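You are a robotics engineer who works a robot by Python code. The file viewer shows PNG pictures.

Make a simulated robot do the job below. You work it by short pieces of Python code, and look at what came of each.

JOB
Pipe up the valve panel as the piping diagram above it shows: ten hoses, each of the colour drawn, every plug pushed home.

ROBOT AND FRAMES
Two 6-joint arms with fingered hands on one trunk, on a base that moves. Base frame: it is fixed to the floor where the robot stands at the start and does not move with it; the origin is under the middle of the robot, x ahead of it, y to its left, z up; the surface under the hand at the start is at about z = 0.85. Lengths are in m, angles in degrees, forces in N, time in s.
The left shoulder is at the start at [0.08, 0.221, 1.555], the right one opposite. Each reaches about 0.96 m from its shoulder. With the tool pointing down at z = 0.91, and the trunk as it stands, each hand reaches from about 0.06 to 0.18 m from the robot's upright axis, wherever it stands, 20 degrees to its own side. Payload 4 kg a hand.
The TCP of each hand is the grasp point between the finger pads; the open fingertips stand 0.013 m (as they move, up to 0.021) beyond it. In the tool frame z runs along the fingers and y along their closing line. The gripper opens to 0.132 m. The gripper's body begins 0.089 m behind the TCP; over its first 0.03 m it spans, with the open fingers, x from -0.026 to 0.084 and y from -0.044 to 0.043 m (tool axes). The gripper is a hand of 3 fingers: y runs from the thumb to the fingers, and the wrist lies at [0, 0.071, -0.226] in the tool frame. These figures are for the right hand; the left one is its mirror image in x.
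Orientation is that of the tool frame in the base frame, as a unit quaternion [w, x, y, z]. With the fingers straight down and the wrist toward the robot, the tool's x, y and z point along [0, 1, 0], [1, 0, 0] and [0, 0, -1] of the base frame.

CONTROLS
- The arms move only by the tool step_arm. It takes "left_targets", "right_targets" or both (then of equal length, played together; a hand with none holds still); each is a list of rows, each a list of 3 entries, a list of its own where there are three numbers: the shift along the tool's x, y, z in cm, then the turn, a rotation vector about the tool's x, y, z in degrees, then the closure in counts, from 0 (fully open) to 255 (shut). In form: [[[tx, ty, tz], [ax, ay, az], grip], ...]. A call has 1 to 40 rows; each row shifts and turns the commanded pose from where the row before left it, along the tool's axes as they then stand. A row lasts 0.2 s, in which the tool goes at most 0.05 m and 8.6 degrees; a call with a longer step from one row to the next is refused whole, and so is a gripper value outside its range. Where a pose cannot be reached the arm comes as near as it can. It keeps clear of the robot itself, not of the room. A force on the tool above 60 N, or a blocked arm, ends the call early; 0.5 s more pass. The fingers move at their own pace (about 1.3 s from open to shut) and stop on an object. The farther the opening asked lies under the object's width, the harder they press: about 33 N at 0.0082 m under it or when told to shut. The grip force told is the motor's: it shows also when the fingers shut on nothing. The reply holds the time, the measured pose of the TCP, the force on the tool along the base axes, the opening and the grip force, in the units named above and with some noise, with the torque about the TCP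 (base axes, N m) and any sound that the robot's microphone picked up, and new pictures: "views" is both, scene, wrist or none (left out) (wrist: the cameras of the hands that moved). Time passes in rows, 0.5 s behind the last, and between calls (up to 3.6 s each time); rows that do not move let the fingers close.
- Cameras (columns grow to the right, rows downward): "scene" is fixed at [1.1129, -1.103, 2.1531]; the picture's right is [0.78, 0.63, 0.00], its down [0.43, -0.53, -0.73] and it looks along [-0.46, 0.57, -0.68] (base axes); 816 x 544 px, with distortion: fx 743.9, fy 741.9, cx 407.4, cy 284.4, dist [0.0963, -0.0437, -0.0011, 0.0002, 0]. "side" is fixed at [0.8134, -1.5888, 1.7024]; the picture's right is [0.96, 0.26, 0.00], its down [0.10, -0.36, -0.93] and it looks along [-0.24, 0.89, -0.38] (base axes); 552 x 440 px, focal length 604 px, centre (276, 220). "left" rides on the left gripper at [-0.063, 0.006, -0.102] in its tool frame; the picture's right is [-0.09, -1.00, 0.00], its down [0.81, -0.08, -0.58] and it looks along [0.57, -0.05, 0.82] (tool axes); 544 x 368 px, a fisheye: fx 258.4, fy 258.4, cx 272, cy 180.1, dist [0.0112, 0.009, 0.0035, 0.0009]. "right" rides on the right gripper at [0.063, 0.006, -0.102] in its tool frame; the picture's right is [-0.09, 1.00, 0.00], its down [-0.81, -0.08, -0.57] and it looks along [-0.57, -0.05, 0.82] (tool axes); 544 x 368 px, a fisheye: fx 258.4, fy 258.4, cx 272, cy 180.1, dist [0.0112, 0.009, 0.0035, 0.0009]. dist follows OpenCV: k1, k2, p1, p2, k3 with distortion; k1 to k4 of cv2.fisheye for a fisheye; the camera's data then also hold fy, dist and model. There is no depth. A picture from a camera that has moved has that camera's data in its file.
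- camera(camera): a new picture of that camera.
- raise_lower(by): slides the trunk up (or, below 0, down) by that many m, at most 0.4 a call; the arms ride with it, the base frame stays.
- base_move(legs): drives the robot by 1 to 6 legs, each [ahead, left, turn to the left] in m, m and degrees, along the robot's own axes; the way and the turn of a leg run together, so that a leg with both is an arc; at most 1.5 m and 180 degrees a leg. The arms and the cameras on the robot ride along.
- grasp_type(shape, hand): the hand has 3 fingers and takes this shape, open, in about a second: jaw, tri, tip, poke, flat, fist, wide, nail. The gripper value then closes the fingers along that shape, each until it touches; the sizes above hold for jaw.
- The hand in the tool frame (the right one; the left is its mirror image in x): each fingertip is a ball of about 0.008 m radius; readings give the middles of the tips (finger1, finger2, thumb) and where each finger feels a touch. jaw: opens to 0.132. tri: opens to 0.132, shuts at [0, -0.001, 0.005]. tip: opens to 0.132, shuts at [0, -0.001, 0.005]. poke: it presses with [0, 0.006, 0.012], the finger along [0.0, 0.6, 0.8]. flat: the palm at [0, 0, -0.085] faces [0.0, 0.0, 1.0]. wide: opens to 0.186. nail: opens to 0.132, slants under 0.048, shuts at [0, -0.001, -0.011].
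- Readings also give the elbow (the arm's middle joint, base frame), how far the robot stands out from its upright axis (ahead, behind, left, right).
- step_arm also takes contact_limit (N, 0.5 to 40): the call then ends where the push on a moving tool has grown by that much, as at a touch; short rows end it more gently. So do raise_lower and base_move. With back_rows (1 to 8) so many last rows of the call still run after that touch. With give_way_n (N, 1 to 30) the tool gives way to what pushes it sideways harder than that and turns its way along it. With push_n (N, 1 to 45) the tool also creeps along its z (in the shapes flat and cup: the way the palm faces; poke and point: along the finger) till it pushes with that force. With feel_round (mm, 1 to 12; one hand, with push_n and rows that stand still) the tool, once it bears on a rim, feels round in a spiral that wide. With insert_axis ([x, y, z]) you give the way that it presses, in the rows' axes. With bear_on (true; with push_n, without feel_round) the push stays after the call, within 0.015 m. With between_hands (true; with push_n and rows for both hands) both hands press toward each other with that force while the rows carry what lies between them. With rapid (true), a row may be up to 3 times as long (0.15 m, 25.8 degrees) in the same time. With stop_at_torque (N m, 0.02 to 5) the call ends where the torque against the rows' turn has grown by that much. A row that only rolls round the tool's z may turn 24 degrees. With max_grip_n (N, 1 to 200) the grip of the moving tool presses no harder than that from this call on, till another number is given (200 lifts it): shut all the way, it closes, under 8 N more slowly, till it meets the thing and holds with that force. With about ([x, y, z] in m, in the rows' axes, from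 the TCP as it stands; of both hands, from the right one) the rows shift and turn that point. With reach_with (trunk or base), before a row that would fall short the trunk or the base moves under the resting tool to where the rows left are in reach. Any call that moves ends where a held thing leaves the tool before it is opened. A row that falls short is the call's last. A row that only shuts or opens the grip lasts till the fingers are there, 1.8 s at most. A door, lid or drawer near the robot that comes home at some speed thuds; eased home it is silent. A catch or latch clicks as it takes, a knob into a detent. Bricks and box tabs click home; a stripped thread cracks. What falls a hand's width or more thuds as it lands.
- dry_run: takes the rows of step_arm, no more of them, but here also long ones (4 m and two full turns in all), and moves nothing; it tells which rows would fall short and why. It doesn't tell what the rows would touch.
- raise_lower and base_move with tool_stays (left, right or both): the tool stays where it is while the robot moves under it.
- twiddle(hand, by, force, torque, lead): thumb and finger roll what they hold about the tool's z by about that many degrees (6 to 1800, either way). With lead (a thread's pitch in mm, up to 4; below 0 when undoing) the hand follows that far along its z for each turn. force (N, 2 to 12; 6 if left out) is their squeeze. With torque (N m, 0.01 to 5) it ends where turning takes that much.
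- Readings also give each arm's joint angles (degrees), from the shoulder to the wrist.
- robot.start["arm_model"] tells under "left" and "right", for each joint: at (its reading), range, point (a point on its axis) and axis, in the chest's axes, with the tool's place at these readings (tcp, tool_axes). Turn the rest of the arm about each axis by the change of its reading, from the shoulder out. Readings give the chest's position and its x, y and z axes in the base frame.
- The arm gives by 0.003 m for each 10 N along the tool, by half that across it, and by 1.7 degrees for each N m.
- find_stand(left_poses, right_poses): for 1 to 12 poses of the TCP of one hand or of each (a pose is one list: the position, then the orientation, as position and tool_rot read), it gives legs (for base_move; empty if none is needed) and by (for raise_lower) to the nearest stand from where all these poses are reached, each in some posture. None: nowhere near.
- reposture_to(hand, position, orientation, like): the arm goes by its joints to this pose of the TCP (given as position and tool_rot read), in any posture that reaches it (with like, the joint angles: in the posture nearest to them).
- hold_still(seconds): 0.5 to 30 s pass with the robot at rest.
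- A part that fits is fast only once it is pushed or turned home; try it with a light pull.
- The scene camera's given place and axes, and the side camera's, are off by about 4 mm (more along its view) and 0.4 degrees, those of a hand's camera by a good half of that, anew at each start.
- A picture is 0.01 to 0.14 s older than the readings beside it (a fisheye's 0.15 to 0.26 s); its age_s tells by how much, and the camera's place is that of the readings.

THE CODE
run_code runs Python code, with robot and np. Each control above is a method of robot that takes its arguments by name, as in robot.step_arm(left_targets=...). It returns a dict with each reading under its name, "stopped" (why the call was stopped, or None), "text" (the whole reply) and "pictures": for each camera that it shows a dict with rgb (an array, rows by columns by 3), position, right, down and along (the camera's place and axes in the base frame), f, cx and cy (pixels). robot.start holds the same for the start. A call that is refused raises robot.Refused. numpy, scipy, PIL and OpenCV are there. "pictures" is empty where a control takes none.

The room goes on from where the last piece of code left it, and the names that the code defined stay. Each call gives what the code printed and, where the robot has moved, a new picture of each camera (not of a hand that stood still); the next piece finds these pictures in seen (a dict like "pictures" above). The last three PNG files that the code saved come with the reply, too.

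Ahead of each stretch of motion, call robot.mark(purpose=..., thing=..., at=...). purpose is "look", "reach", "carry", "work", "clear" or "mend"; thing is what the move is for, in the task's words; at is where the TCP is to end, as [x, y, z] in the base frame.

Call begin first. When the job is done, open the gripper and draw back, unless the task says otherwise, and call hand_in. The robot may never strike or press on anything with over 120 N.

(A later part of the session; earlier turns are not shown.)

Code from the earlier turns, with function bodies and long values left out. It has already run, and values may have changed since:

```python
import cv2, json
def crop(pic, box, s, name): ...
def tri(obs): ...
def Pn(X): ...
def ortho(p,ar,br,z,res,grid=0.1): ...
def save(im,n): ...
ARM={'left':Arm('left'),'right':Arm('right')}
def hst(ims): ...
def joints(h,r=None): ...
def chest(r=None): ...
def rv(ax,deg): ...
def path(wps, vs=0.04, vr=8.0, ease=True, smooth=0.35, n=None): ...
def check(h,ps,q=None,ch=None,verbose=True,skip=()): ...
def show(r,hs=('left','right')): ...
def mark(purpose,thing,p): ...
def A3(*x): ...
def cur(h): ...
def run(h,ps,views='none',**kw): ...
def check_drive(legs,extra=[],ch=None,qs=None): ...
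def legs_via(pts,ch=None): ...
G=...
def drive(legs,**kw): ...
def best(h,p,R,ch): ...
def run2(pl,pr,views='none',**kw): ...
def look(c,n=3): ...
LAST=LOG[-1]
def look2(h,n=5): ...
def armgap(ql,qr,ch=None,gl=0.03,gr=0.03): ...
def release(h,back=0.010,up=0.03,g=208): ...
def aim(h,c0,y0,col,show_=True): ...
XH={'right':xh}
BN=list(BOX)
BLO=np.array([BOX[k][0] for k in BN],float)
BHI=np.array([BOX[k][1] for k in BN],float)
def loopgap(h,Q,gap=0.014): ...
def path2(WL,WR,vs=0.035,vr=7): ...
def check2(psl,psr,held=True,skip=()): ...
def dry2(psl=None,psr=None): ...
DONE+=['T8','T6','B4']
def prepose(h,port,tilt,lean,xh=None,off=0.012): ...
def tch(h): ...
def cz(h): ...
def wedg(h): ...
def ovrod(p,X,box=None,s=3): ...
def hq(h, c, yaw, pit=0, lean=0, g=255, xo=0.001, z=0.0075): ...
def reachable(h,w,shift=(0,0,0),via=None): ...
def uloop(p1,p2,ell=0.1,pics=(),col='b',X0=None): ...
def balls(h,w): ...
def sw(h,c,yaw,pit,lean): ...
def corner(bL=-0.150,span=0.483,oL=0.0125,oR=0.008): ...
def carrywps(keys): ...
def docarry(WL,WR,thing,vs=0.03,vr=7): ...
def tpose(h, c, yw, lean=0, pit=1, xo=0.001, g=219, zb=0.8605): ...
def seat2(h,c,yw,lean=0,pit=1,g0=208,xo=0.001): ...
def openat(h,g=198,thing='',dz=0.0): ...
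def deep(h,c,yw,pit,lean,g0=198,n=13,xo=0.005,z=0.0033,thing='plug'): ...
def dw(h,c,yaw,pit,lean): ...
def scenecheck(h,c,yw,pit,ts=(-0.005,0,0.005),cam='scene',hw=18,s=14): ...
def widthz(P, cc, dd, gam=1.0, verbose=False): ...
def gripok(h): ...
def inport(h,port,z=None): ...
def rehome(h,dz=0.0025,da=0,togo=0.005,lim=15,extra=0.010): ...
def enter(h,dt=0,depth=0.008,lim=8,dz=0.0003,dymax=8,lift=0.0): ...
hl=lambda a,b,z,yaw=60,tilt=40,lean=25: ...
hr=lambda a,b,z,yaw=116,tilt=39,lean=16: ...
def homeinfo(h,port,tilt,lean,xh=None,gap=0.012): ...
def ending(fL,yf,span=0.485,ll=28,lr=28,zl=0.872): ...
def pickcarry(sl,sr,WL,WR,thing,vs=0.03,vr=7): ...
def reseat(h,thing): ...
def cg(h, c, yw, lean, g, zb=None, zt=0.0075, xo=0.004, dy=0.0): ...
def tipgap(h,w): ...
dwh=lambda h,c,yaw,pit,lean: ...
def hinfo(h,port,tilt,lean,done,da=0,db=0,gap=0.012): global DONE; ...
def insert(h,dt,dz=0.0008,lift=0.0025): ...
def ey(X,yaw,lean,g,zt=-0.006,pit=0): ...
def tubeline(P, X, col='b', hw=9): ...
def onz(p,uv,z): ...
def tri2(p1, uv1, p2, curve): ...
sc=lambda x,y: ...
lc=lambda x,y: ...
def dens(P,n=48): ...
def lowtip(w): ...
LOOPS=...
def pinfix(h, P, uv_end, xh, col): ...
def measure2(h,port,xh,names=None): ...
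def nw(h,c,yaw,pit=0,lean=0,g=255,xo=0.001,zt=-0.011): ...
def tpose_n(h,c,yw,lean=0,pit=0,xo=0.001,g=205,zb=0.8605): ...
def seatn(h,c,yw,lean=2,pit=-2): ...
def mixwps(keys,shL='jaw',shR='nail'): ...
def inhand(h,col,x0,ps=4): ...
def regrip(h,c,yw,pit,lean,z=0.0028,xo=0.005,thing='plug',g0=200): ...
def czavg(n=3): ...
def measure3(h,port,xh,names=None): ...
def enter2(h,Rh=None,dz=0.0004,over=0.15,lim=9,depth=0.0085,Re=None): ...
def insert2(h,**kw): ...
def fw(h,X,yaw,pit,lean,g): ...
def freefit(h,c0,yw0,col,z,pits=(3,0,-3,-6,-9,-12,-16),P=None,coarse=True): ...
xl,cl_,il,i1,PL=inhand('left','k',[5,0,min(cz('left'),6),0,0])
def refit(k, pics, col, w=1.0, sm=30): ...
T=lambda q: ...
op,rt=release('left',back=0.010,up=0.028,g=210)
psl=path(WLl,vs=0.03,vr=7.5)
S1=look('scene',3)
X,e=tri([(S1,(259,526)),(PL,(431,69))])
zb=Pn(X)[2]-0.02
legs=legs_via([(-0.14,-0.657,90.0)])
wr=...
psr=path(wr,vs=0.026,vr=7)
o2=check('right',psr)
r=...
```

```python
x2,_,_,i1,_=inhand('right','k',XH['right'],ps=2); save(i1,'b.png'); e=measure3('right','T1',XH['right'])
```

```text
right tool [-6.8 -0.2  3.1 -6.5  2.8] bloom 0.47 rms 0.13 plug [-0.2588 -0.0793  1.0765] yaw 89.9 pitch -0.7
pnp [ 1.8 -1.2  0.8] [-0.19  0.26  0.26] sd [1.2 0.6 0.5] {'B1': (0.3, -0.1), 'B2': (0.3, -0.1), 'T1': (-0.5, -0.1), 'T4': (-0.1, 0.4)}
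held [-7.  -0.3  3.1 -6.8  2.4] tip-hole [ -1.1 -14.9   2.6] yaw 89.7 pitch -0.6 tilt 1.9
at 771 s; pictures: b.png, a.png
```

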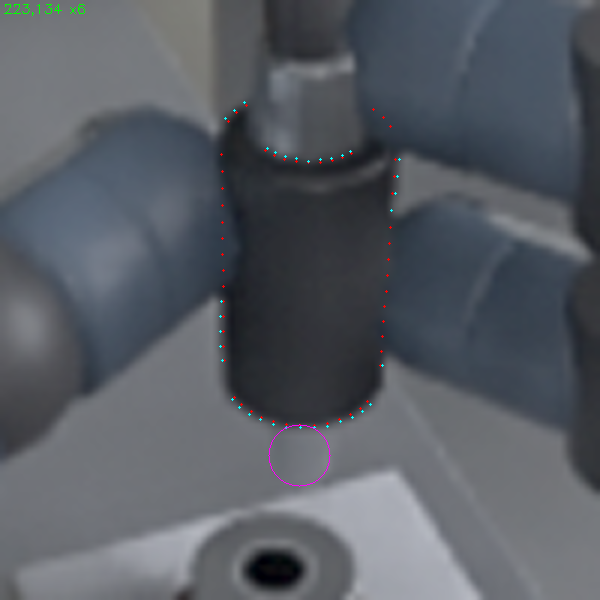

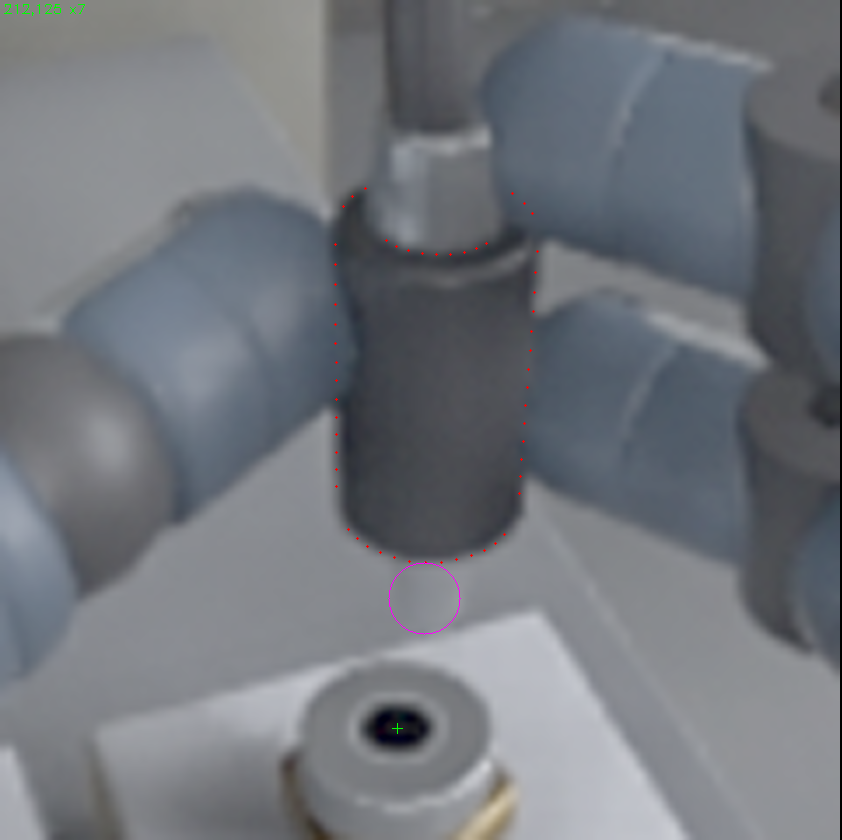

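```python
e=measure3('right','T1',x2); r=insert2('right',up=0.0006,dz=0.0004)
```

```text
pnp [ 1.8 -1.2  0.8] [-0.19  0.26  0.26] sd [1.2 0.6 0.5] {'B1': (0.3, -0.1), 'B2': (0.3, -0.1), 'T1': (-0.5, -0.1), 'T4': (-0.1, 0.4)}
held [-6.8 -0.2  3.1 -6.5  2.8] tip-hole [ -1.4 -15.2   2.5] yaw 90.2 pitch -0.9 tilt 1.9
grip shift [-0.2  0.  -0.4]
enter: depth 7.4 F [ 0.9 -5.8 -0.7] M [-0.   -0.01  0.02]  None
right gap 13.4 gf 15.7 tips [[11.6, 4.7], [11.5, 5.0], [-12.3, 1.9]] d [[-2.1, -4.6, -0.1], [0.8, -4.0, -1.0], [-0.2, 6.2, 0.9]]  
cz 3.6 wedge 0
home: depth 13.9 F [  1.2 -10.9   3. ] M [-0.01 -0.03  0.02] stopped HEARD snap
right gap 0.0133 gf 19.5 touch [[0.0083, 0.0078, 0.0045], [-0.0109, 0.0075, 0.0039], [0.0001, -0.0051, 0.0031]] [-5, -12, 6]
['T3', 'B5', 'B6', 'T8', 'B4', 'T6', 'B7', 'T5', 'B8', 'T10', 'B3', 'T1']
at 776 s; pictures: scene, right, side, a.png
```

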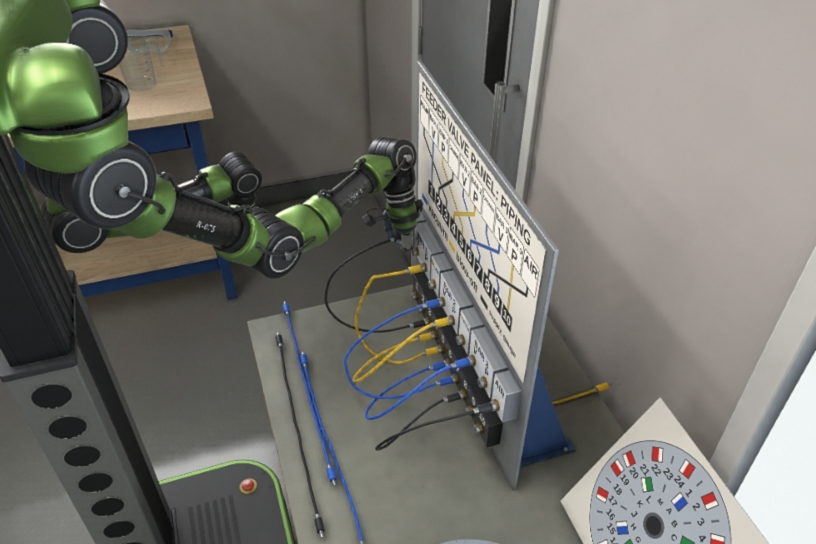

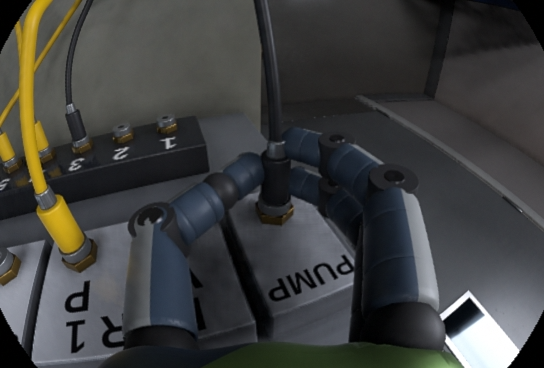

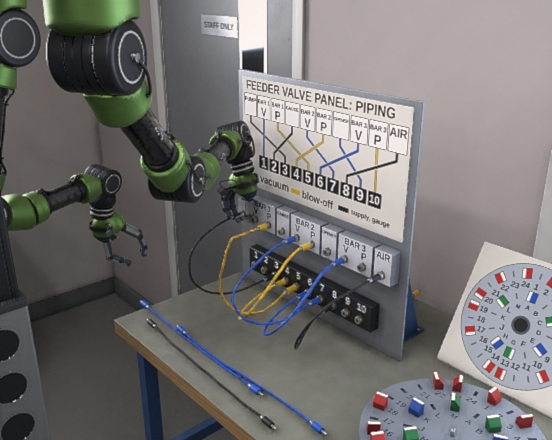

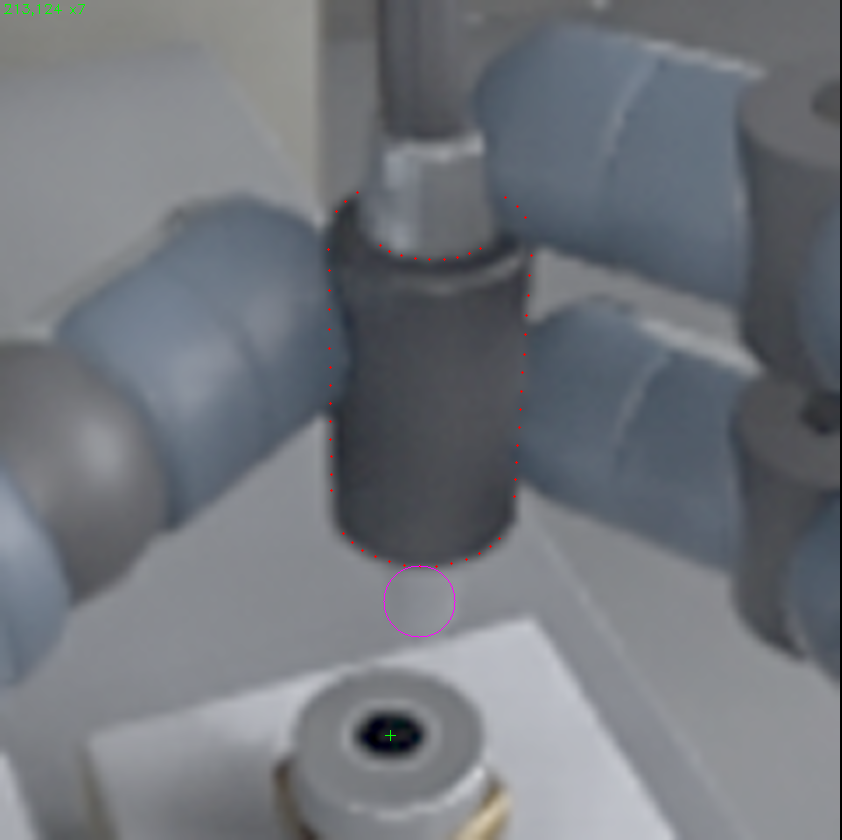

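```python
S1=look('scene',4); D1=look('side',4)
LOOPS['h1']=dens(uloop('B3','T1',pics=[],col='k'),48); LOOPS['h1']=refit('h1',[S1,D1],'k',w=0.7); print(np.round(LOOPS['h1'][::6],3))
LOOPS['h3']=refit('h3',[S1,D1],'y')
save(hst([ovrod(S1,LOOPS['h1'][::2],s=5),ovrod(D1,LOOPS['h1'][::2],s=5)]),'o.png'); save(ortho(S1,(-0.42,0.42),(-0.47,-0.2),0.856,0.0006),'t.png')
ch=chest(); cL=A3(-0.240,-0.357,0.857); cR=A3(0.250,-0.378,0.857)
for tgt in [(-0.01,-0.657),(-0.01,-0.675),(-0.04,-0.657)]:
    c2=(A3(tgt[0],tgt[1],ch[0][2]),ch[1]); da=tgt[0]-ch[0][0]; db=tgt[1]-ch[0][1]; o=[]
    for h,w in [('left',tpose('left',cL,177,3)),('right',tpose('right',cR,-2,3)),('left',dw('left',(-0.226,-0.421,0.857),211,-2,28)),('right',dw('right',(0.234,-0.427,0.857),-31,-2,28)),('left',sw('left',A3(-0.226,-0.421,0.859),211,0,8)),('right',sw('right',A3(0.234,-0.427,0.859),-31,0,8))]:
        q=best(h,w[0],w[1],c2); o.append((None if q is None else int(ARM[h].margin(q)),reachable(h,w,shift=(-da,-db,0))))
    print(tgt,o,hinfo('right','T4',1,14,DONE+['B2'],da,db),hinfo('left','B2',6,17,DONE,da,db))
```

```text
[[-0.116 -0.077  0.933]
 [-0.131 -0.128  0.92 ]
 [-0.158 -0.179  0.91 ]
 [-0.194 -0.224  0.928]
 [-0.228 -0.239  0.967]
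 [-0.257 -0.213  1.003]
 [-0.277 -0.165  1.029]
 [-0.275 -0.116  1.056]]
(-0.01, -0.657) [(1, 'ok'), (2, 'far'), (31, 'ok'), (30, 'ok'), (12, 'ok'), (10, 'far')] (8, 59, 0.0054, 'finger', 'T5') (35, 62, -0.0014, 'flange', 'T2')
(-0.01, -0.675) [(1, 'ok'), (2, 'far'), (33, 'ok'), (32, 'ok'), (11, 'ok'), (9, 'far')] (11, 53, 0.0054, 'finger', 'T5') (37, 57, -0.0014, 'flange', 'T2')
(-0.04, -0.657) [(1, 'ok'), (3, 'far'), (32, 'ok'), (31, 'ok'), (14, 'ok'), (9, 'far')] (7, 64, 0.0054, 'finger', 'T5') (34, 61, -0.0014, 'flange', 'T2')
at 776 s; pictures: scene, side, o.png, t.png
```

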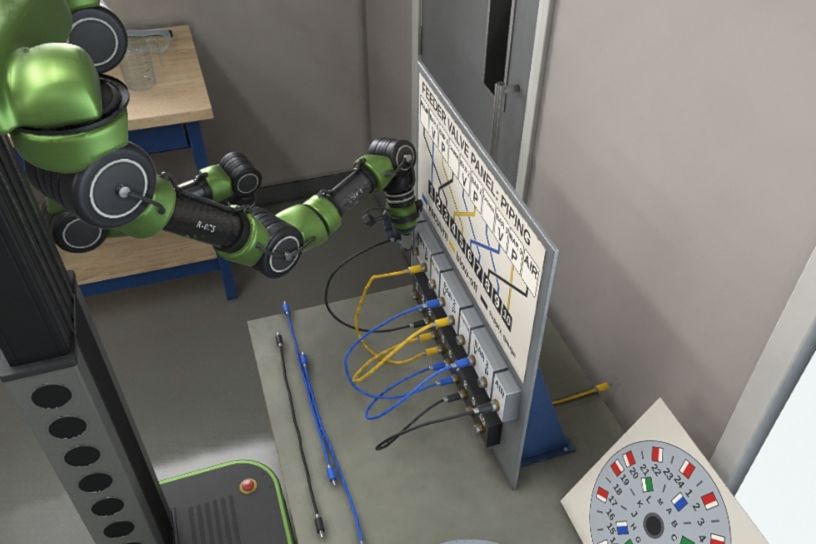

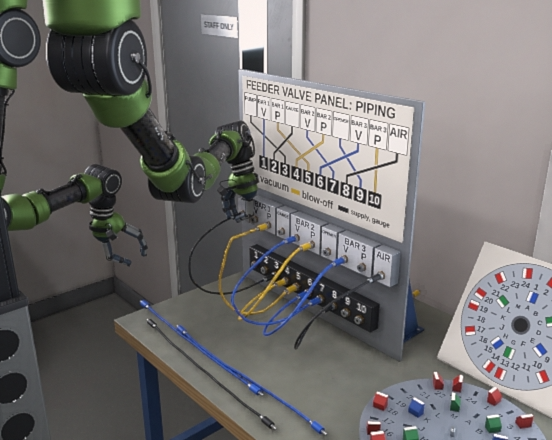

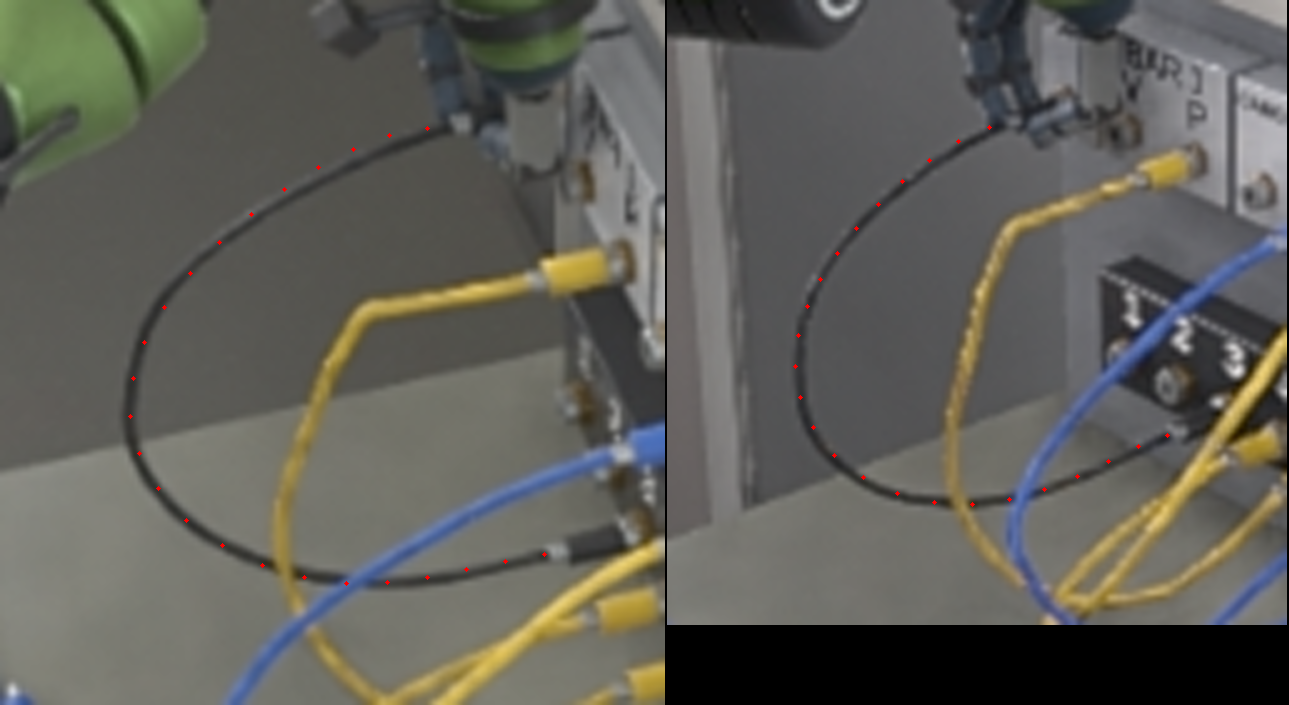

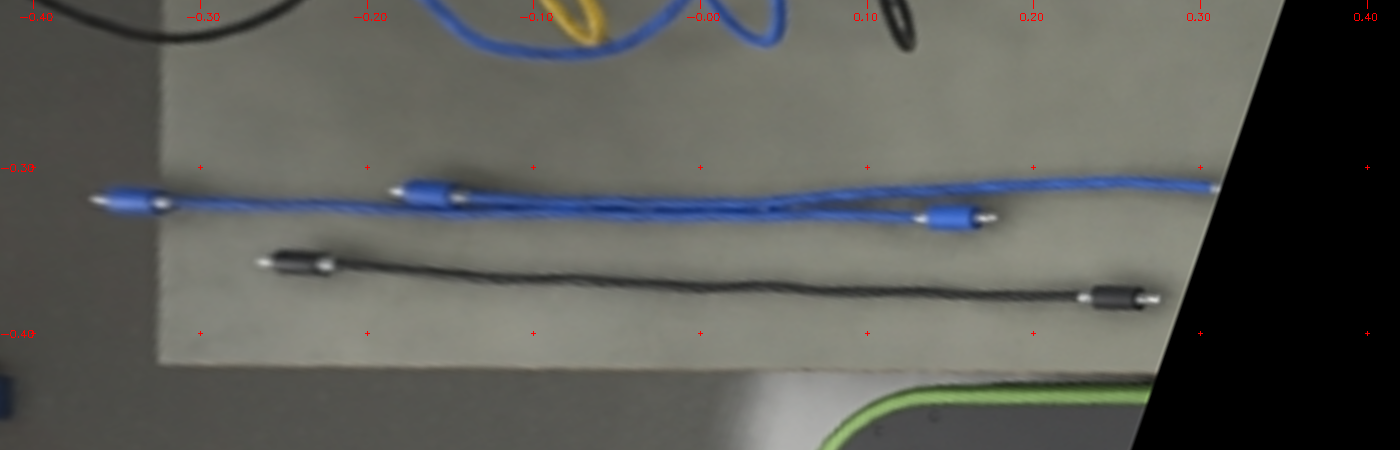

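```python
sh=A3(-0.02-ch[0][0],-0.665-ch[0][1],0); print(sh)
op,rt=release('right')
wr=[rt[0],(rt[1][0]+A3(0,-0.004,-0.004),rv(A3(1,0,0),4)@rt[1][1],208),fw('right',(-0.215,-0.16,1.13),84,18,38,200),fw('right',(-0.07,-0.29,1.09),50,14,38,200),fw('right',(0.075,-0.355,0.975),10,5,28,200),hq('right',cR-sh+A3(0,0,0.026),-2,0,14,200)]
psr=path(wr,vs=0.036,vr=7.5); o=check('right',psr); print(np.round(o['m']),loopgap('right',o['Q'][2:],0.03))
psl=path([cur('left'),fw('left',(-0.375,-0.335,0.93),168,0,22,195),hq('left',cL-sh+A3(0,0,0.026),177,0,14,200)],n=len(psr)); o2=check('left',psl); print(np.round(o2['m']),min(armgap(a,b) for a,b in zip(o2['Q'],o['Q'])))
legs=legs_via([(-0.02,-0.665,90.0)]); check_drive(legs,qs={'left':o2['Q'][-1],'right':o['Q'][-1]})
if min(o['margin'],o2['margin'])>2.5 and dry2(psl,op+psr):
    mark('clear','black hose, let go of the plug in PUMP',rt[-1][0]); r=run('right',op)
    mark('reach','black hose for GAUGE to 2, both plugs',cR+A3(0,0,0.03)); r=run2(psl,psr); r=drive(legs); show(r)
```

```text
[ 0.1226 -0.0081  0.    ]
right n 20 ikerr 0.0000 margin 7.7@8 [ -32.  -16.  128.  -15. -107.  -30.] maxstep 14 clear 0.005 tip-T1@0 end [  12.  -21.  101.   -5. -106.  -11.]
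[12. 10.  9. 10. 11.  9.  8.  8.  8.  8.  9. 10. 11. 12. 13. 13. 12. 11. 10.  9.] (0.041, 'finger', 'h3', 0, array([-0.157, -0.109,  1.067]))
left n 20 ikerr 0.0000 margin 8.4@19 [  -1.  -19.  100.   -1. -107.   -2.] maxstep 2 clear 0.112 hand-table@19 end [  -1.  -19.  100.   -1. -107.   -2.]
[16. 16. 15. 15. 14. 14. 13. 13. 12. 12. 11. 11. 11. 10. 10.  9.  9.  9.  8.  8.] (np.float64(0.169), 'wrist', 'finger')
left clear (0.1055, 'hand', 'table') 3 end tcp [-0.2391 -0.358   0.8906]
right clear (0.0753, 'finger', 'weight') 11 end tcp [ 0.2489 -0.3787  0.8906]
base [(array([-0.02 , -0.665]), np.float64(90.0))]
dry: every row is in reach
left p [-0.2417 -0.3586  0.889 ] F [-0.3362 -0.2167 -0.2   ] M [ 0.    0.   -0.01] gap 0.0275 gf 0.1 q [  -0.2  -19.5  100.    -1.1 -106.6   -3. ]
right p [ 0.2462 -0.3803  0.8919] F [-0.325   0.5043 -0.2   ] M [ 0.0192 -0.0114 -0.02  ] gap 0.0266 gf 0.0 q [  12.1  -22.1  102.4   -4.5 -105.5  -10.5]
t 785.5 chest [-0.0227 -0.6661  1.5851] {'stopped': None}
at 786 s; pictures: scene, right, left, side
```

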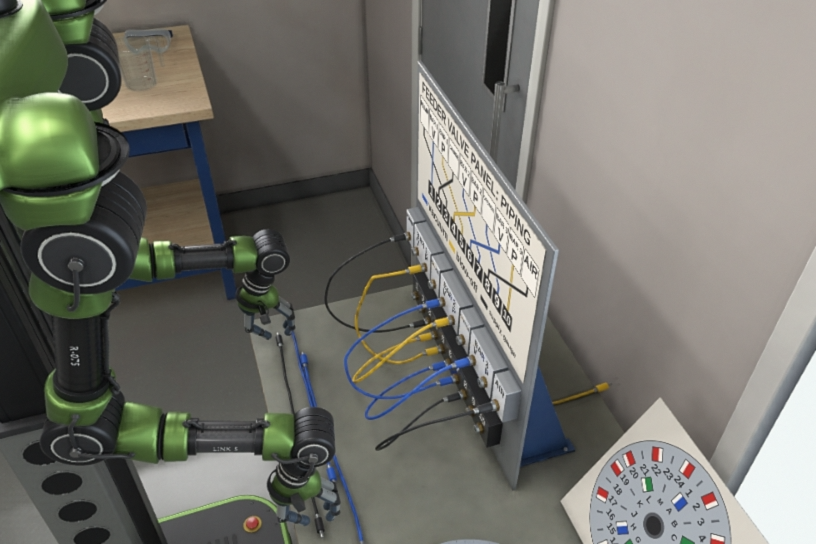

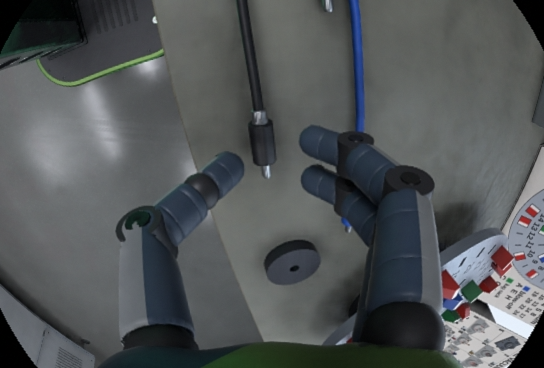

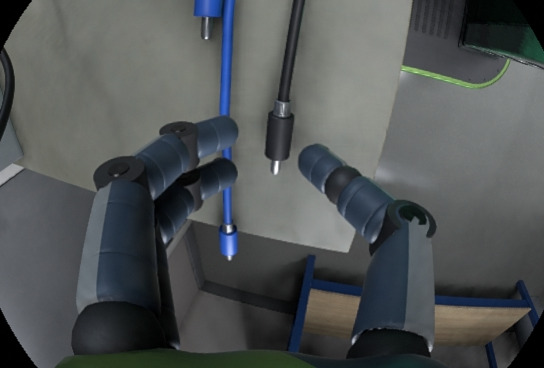

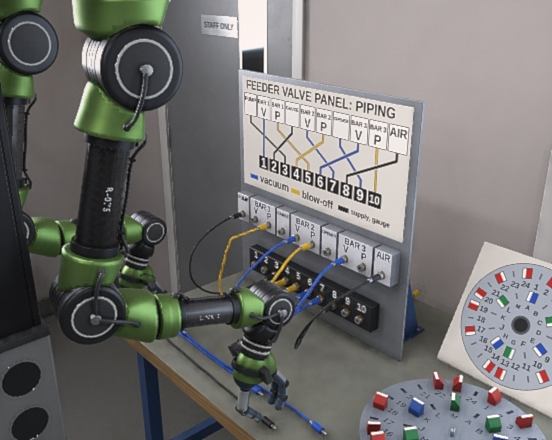

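```python
cL,yL,i1=aim('left',cL,177,'k'); cR,yR,i2=aim('right',cR,-2,'k'); save(hst([i1,i2]),'a.png'); print('span',np.linalg.norm(cL-cR))
PL=look2('left',3); PR=look2('right',3)
def edgepts(P,rows,x0,x1,sign=None):
    g_=cv2.GaussianBlur(P['rgb'].astype(np.float32),(0,0),0.8); f=g_[...,1]-g_[...,2]; out=[]
    for y in rows:
        d=np.abs(np.diff(g_[y,x0:x1].mean(1)))+3*np.abs(np.diff(f[y,x0:x1])); i=int(d.argmax()); out.append((x0+i+0.5,y))
    return out
eL=edgepts(PL,[100,130,160],372,410); eR=edgepts(PR,[90,120,140],160,200)
print(eL,[np.round(onz(PL,q,0.85),4) for q in eL]); print(eR,[np.round(onz(PR,q,0.85),4) for q in eR])
def seatl(h,c,yw,lean=3.5,xo=0.001):
    p_,R_,g_=tpose(h,c,yw,lean,1,xo); p8,R8,_=tpose(h,c,yw,lean+4.5,1,xo); p6,R6,_=tpose(h,c,yw,lean+2,1,xo)
    return path([cur(h),(p8+A3(0,0,0.009),R8,211)],vs=0.01,ease=False)+[(p6+A3(0,0,0.003),R6,216),(p_,R_,g_)]
sl=seatl('left',cL,yL); sr=seatl('right',cR,yR,3); n=max(len(sl),len(sr)); sl=[sl[0]]*(n-len(sl))+sl; sr=[sr[0]]*(n-len(sr))+sr
bL,bR=-0.4218,-0.4275; aL=cL[0]+0.016; aR=aL+0.460
def s6(h,c,yaw,pit,lean): return hq(h,A3(*c),yaw,pit,lean,255,0.0,0.0065)
WL=[s6('left',cL+A3(0.001,-0.004,0.004),yL+2,1,6),s6('left',(cL[0]+0.006,-0.392,0.863),195,1,12),s6('left',(aL,bL+0.002,0.8625),209,0,22),s6('left',(aL,bL,0.8578),211,-2,28)]
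WR=[s6('right',cR+A3(-0.001,-0.003,0.004),yR-2,1,6),s6('right',(cR[0]-0.006,-0.404,0.863),-16,1,12),s6('right',(aR,bR+0.002,0.8625),-29,0,22),s6('right',(aR,bR,0.8575),-31,-2,28)]
pl,pr=path2([sl[-1]]+WL,[sr[-1]]+WR,vs=0.016,vr=6); ol,orr=check2(sl+pl,sr+pr,held=False); print(len(pl),dry2(sl+pl,sr+pr)); print([tipgap('left',w).min() for w in pl],[tipgap('right',w).min() for w in pr])
```

```text
left plug [-0.2405 -0.3562  0.857 ] 177.2 bloom 0.57 rms 0.16 tool [ 0.6 -5.6 31.8]
right plug [ 0.2486 -0.3775  0.857 ] -2.3 bloom 0.58 rms 0.24 tool [-2.  -6.5 35. ]
span 0.48953590554346676
[(394.5, 100), (386.5, 130), (378.5, 160)] [array([-0.2113, -0.4179,  0.85  ]), array([-0.2295, -0.4173,  0.85  ]), array([-0.2494, -0.4172,  0.85  ])]
[(172.5, 90), (182.5, 120), (186.5, 140)] [array([ 0.2066, -0.4215,  0.85  ]), array([ 0.2255, -0.4208,  0.85  ]), array([ 0.2385, -0.422 ,  0.85  ])]
left n 15 ikerr 0.0000 margin 1.7@3 [  -2.  -11.   88.   -1. -113.   -0.] maxstep 7 clear 0.083 hand-table@14 end [-16. -34. 103.  10. -76.  44.]
right n 15 ikerr 0.0000 margin 2.1@3 [  10.  -13.   89.   -6. -113.   -8.] maxstep 5 clear 0.074 finger-weight@6 end [ 10. -35. 103.   6. -79.  19.]
arms ((np.float64(0.212), 'shoulder', 'shoulder'), 0) loops (0.072, 'wrist', 'h1', 3, array([-0.252, -0.219,  0.998])) (0.07, 'wrist', 'h10', 3, array([ 0.23 , -0.214,  1.023]))
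left row max 1.0 cm 5.2 deg; right row max 0.9 cm 5.0 deg; 
dry: every row is in reach
11 True
[np.float64(11.7), np.float64(12.7), np.float64(13.2), np.float64(13.4), np.float64(13.2), np.float64(12.7), np.float64(11.9), np.float64(13.1), np.float64(13.9), np.float64(12.5), np.float64(11.7)] [np.float64(11.7), np.float64(12.7), np.float64(13.1), np.float64(13.4), np.float64(13.2), np.float64(12.7), np.float64(14.2), np.float64(17.1), np.float64(18.4), np.float64(16.5), np.float64(15.3)]
at 786 s; pictures: scene, side, a.png
```

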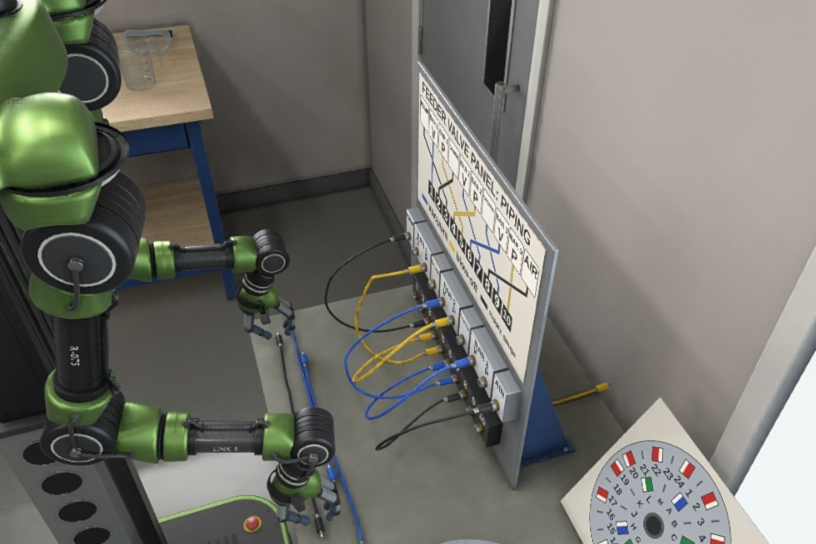

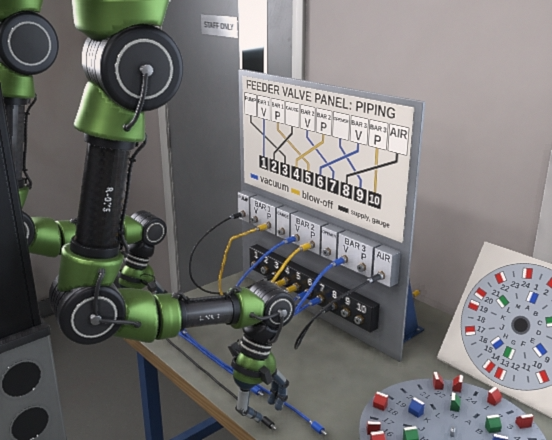

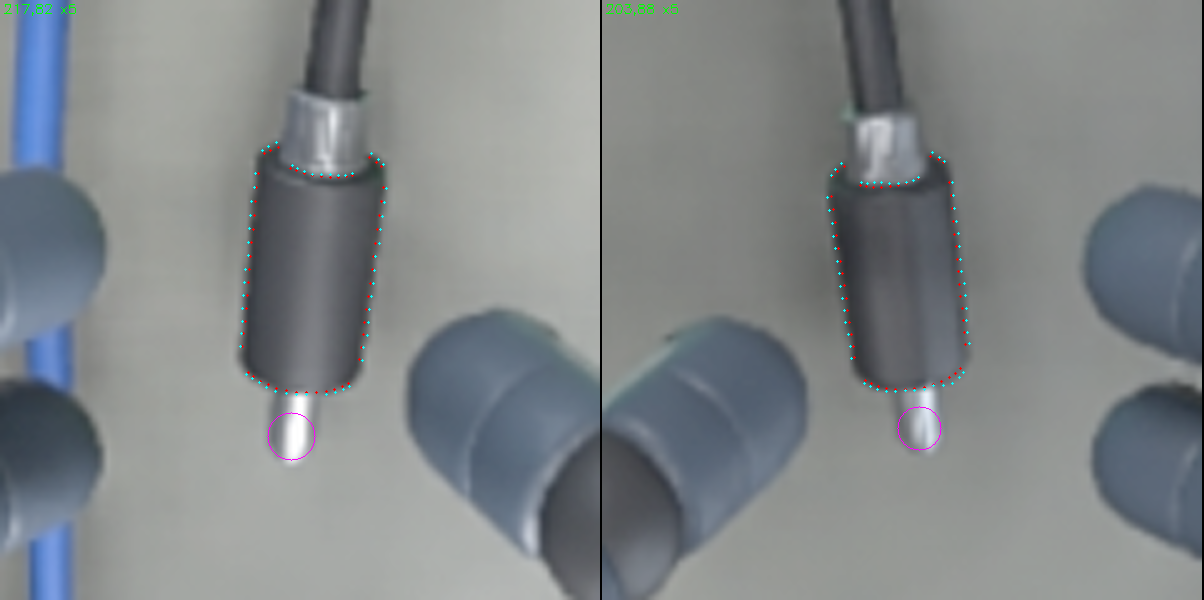

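```python
bR=-0.4262; WR[-2]=s6('right',(aR,bR+0.002,0.8625),-29,0,22); WR[-1]=s6('right',(aR,bR,0.8575),-31,-2,28)
r=pickcarry(sl,sr,WL,WR,'black hose for GAUGE to 2',vs=0.016,vr=6)
```

```text
left gap 11.2 gf 8.2 tips [[13.5, 4.1], [12.7, 5.3], [-14.6, 4.9]] d [[0.5, -6.6, 1.0], [0.6, -5.2, -0.2], [-2.0, 5.0, 3.5]]  
right gap 9.1 gf 7.9 tips [[12.9, 5.7], [11.2, 6.0], [-13.5, 3.9]] d [[0.5, -5.9, 0.5], [1.5, -4.9, -0.6], [2.2, 2.4, 4.9]]  
wedge 19.1 31.4 [0.8621 0.8612 0.8597] [0.8606 0.8606 0.8614]
left p [-0.2238 -0.4258  0.8634] F [-0.5118  0.9788  5.    ] M [0.0504 0.0325 0.02  ] gap 0.0107 gf 7.9 q [-15.  -34.5 103.4  10.5 -76.   42.5]
right p [ 0.2327 -0.4272  0.8649] F [ 1.6232 -0.8574  6.7   ] M [ 0.0217 -0.0336 -0.01  ] gap 0.0095 gf 8.0 q [  8.2 -35.3 103.6   6.7 -78.2  20.6]
t 792.6 chest [-0.0206 -0.669   1.5844] {'stopped': None, 'left_touch': [[-0.0122, 0.008, 0.0049], [0.0111, 0.0076, 0.0048], [-0.0001, -0.0068, 0.0048]], 'right_touch': [[0.0122, 0.0071, 0.0048], [-0.0111, 0.0071, 0.0063], [0.0002, -0.0065, 0.0053]], "left joints allow a turn about the tool's z of": [250.0, -90.0], "right joints allow a turn about the tool's z of": [10.0, -240.0]}
left gap 10.7 gf 7.9 tips [[13.5, 4.1], [12.7, 5.3], [-13.1, 4.3]] d [[0.4, -5.5, 0.8], [0.0, -5.1, -0.5], [-0.2, 6.3, 0.5]]  
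right gap 9.5 gf 8.0 tips [[12.4, 5.7], [12.6, 6.0], [-13.5, 4.0]] d [[0.0, -5.3, -0.9], [1.0, -5.5, 0.3], [-0.6, 7.0, 1.3]]  
2.938024626591979 3.631540244233368
at 793 s; pictures: scene, right, left, side
```

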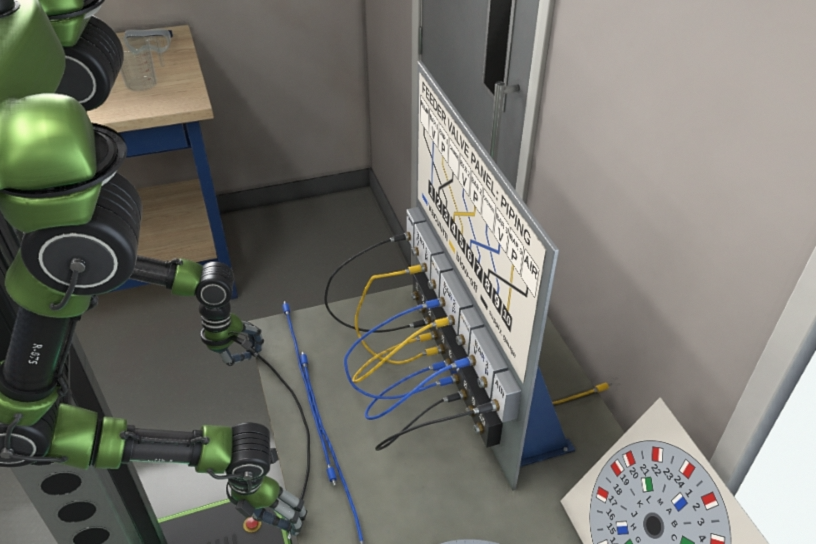

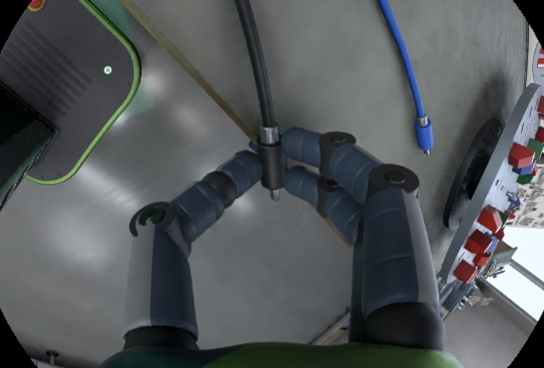

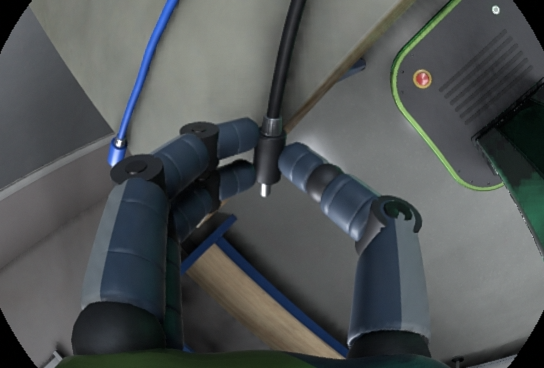

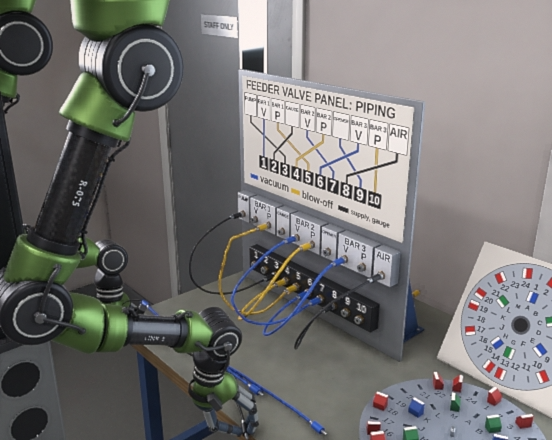

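```python
xl,cl_,il,i1,PL=inhand('left','k',[0,0,4.8,0,3]); xr,cr_,ir,i2,PR=inhand('right','k',[0,0,5.4,0,3])
save(hst([cv2.resize(G(PL['rgb'],0.7)[30:200,220:400],None,fx=4,fy=4),cv2.resize(G(PR['rgb'],0.7)[50:220,150:330],None,fx=4,fy=4)]),'b.png')
h='left'; op=openat(h,202,'black hose, left plug',dz=0.0008); op=[(p+A3(0,0.0005,0),R,g) for p,R,g in op]
r=run(h,op); show(r,(h,))
c,yw,pt,im=freefit(h,cl_,210,'k',0.8572); save(hst([i1,i2,im]),'a.png')
```

```text
left tool [-1.1  0.2  4.8  0.   4.6] bloom 0.25 rms 0.38 plug [-0.2222 -0.4232  0.8596] yaw -151.4 pitch -6.3
right tool [ 1.2 -0.1  5.4 -0.7  3.5] bloom 0.14 rms 0.35 plug [ 0.2327 -0.4258  0.8584] yaw -30.1 pitch -5.7
left p [-0.2242 -0.4239  0.864 ] F [-0.6127 -0.1569 -1.1   ] M [-0.0108  0.0168  0.    ] gap 0.0271 gf 0.1 q [-15.3 -34.3 103.5  10.  -76.2  43. ]
t 794.7 chest [-0.021  -0.6678  1.584 ] {'stopped': None, 'left_mean force': [0.09, 0.16, -0.01], 'right_mean force': [0.72, -0.63, 6.06], 'right_touch': [[0.012, 0.007, 0.0049], [-0.0113, 0.0069, 0.0048], [-0.0002, -0.0065, 0.0043]], "left joints allow a turn about the tool's z of": [250.0, -90.0]}
[(3, 0.48, np.float64(0.62)), (0, 0.26, np.float64(0.68)), (-3, 0.24, np.float64(0.79)), (-6, 0.49, np.float64(0.89)), (-9, 0.71, np.float64(0.91)), (-12, 0.71, np.float64(0.84)), (-16, 0.59, np.float64(0.88))]
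left plug [-0.2249 -0.4219  0.8572] yaw 206.9 pit -3 bloom 0.79 tool [ 1.  -0.7  7.5]
at 795 s; pictures: scene, left, side, b.png, a.png
```

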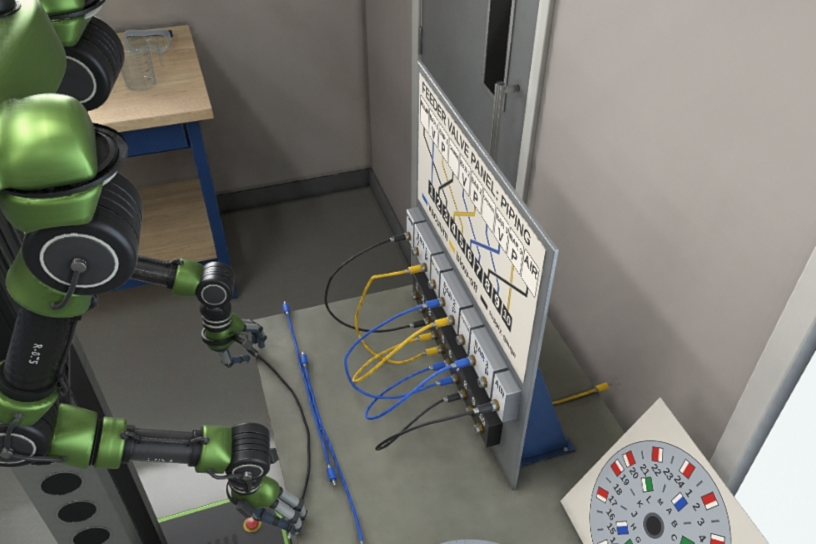

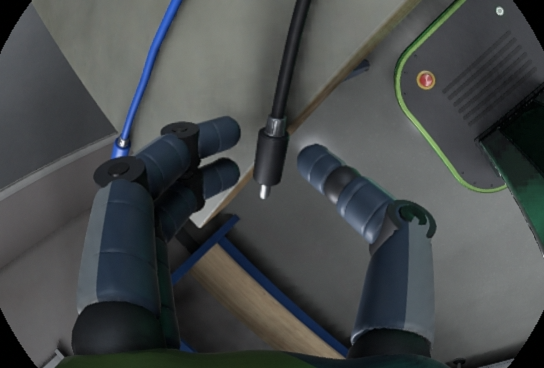

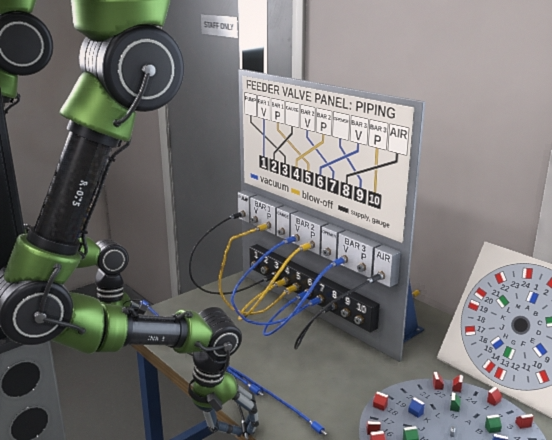

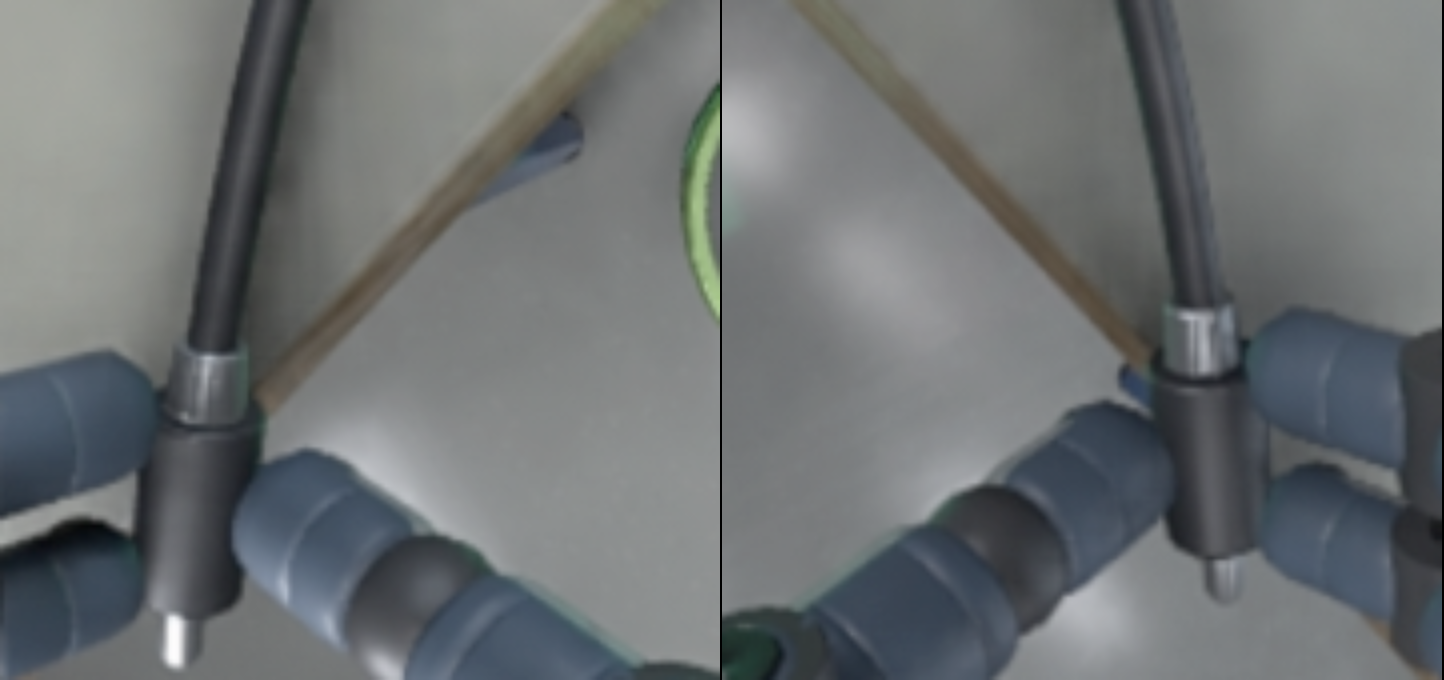

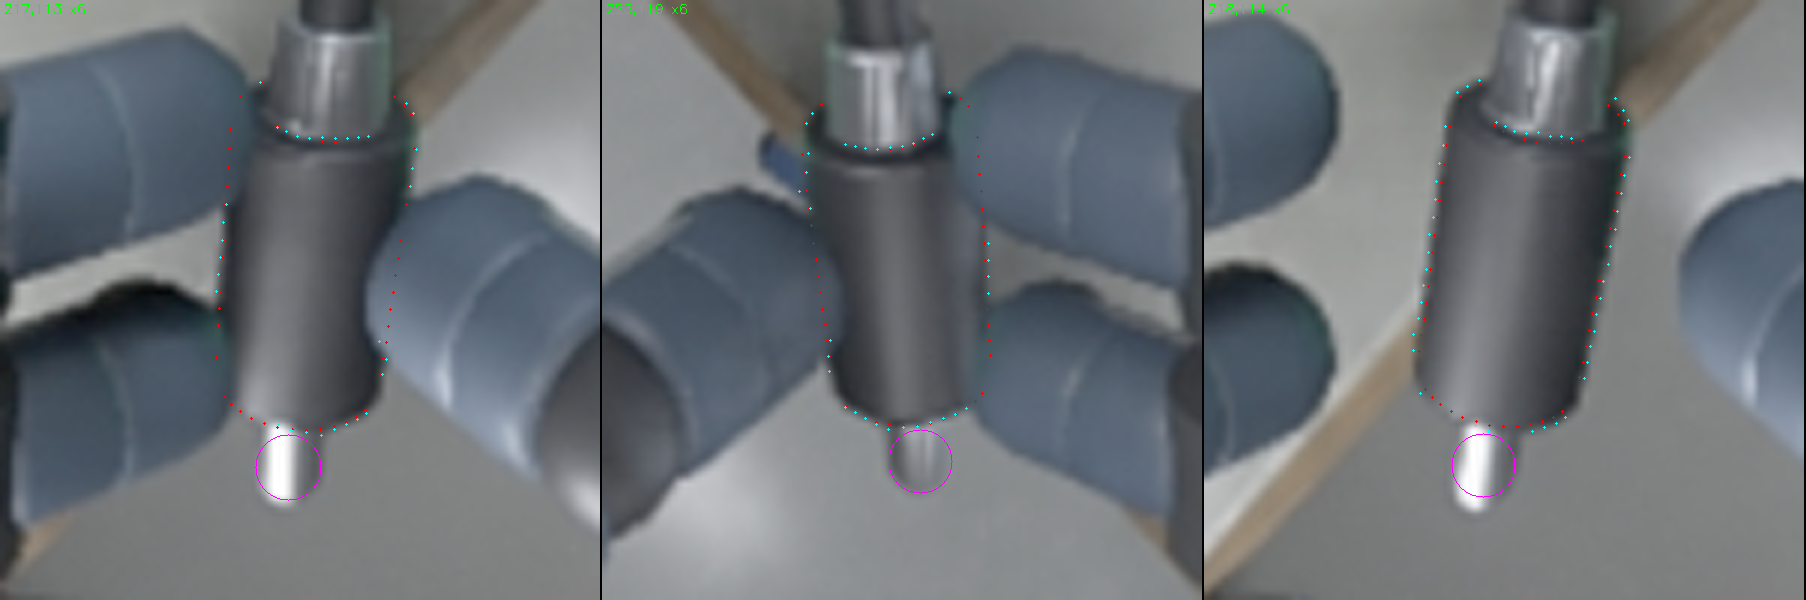

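```python
r=regrip('left',c,yw+2,4.5,29,z=0.0028,xo=0.0048,thing='black hose, left plug',g0=202)
xl,cl_,il,i1,PL=inhand('left','k',[5,0,min(cz('left'),6),-5,3])
if gripok('left') or LAST['left_finger_gap']>0.008:
    h='right'; op=openat(h,202,'black hose, right plug',dz=0.0008); r=run(h,op); print('left',cz('left'),wedg('left'))
    c,yw,pt,im=freefit(h,cr_,-30,'k',0.8565); save(hst([i1,im]),'a.png')
```

```text
tipgap [15.8 14.  12.4] [12.9 11.   7.5] move [ 2.5  4.1 -4.4] 6.7
left gap 14.8 gf 13.2 tips [[13.2, 3.8], [12.4, 4.9], [-12.8, 1.9]] d [[4.9, -5.8, 0.5], [-0.9, -5.1, -0.3], [-0.1, 7.1, 1.0]]  
cz 3.7 wedge 4 F [ 0.  -0.8  0. ]
left tool [ 5.6  0.8  3.7 -2.5  4.9] bloom 0.41 rms 0.42 plug [-0.2278 -0.4181  0.8587] yaw -151.1 pitch -1.1
left 3.7 3.593904255948977
[(3, 0.42, np.float64(0.38)), (0, 0.25, np.float64(0.67)), (-3, 0.32, np.float64(0.96)), (-6, 0.55, np.float64(1.22)), (-9, 0.71, np.float64(1.58)), (-12, 0.72, np.float64(2.25)), (-16, 0.43, np.float64(1.01))]
right plug [ 0.235  -0.4245  0.8565] yaw -27.9 pit 0 bloom 0.67 tool [-0.3  1.1  7.4]
at 799 s; pictures: scene, right, left, side, a.png
```

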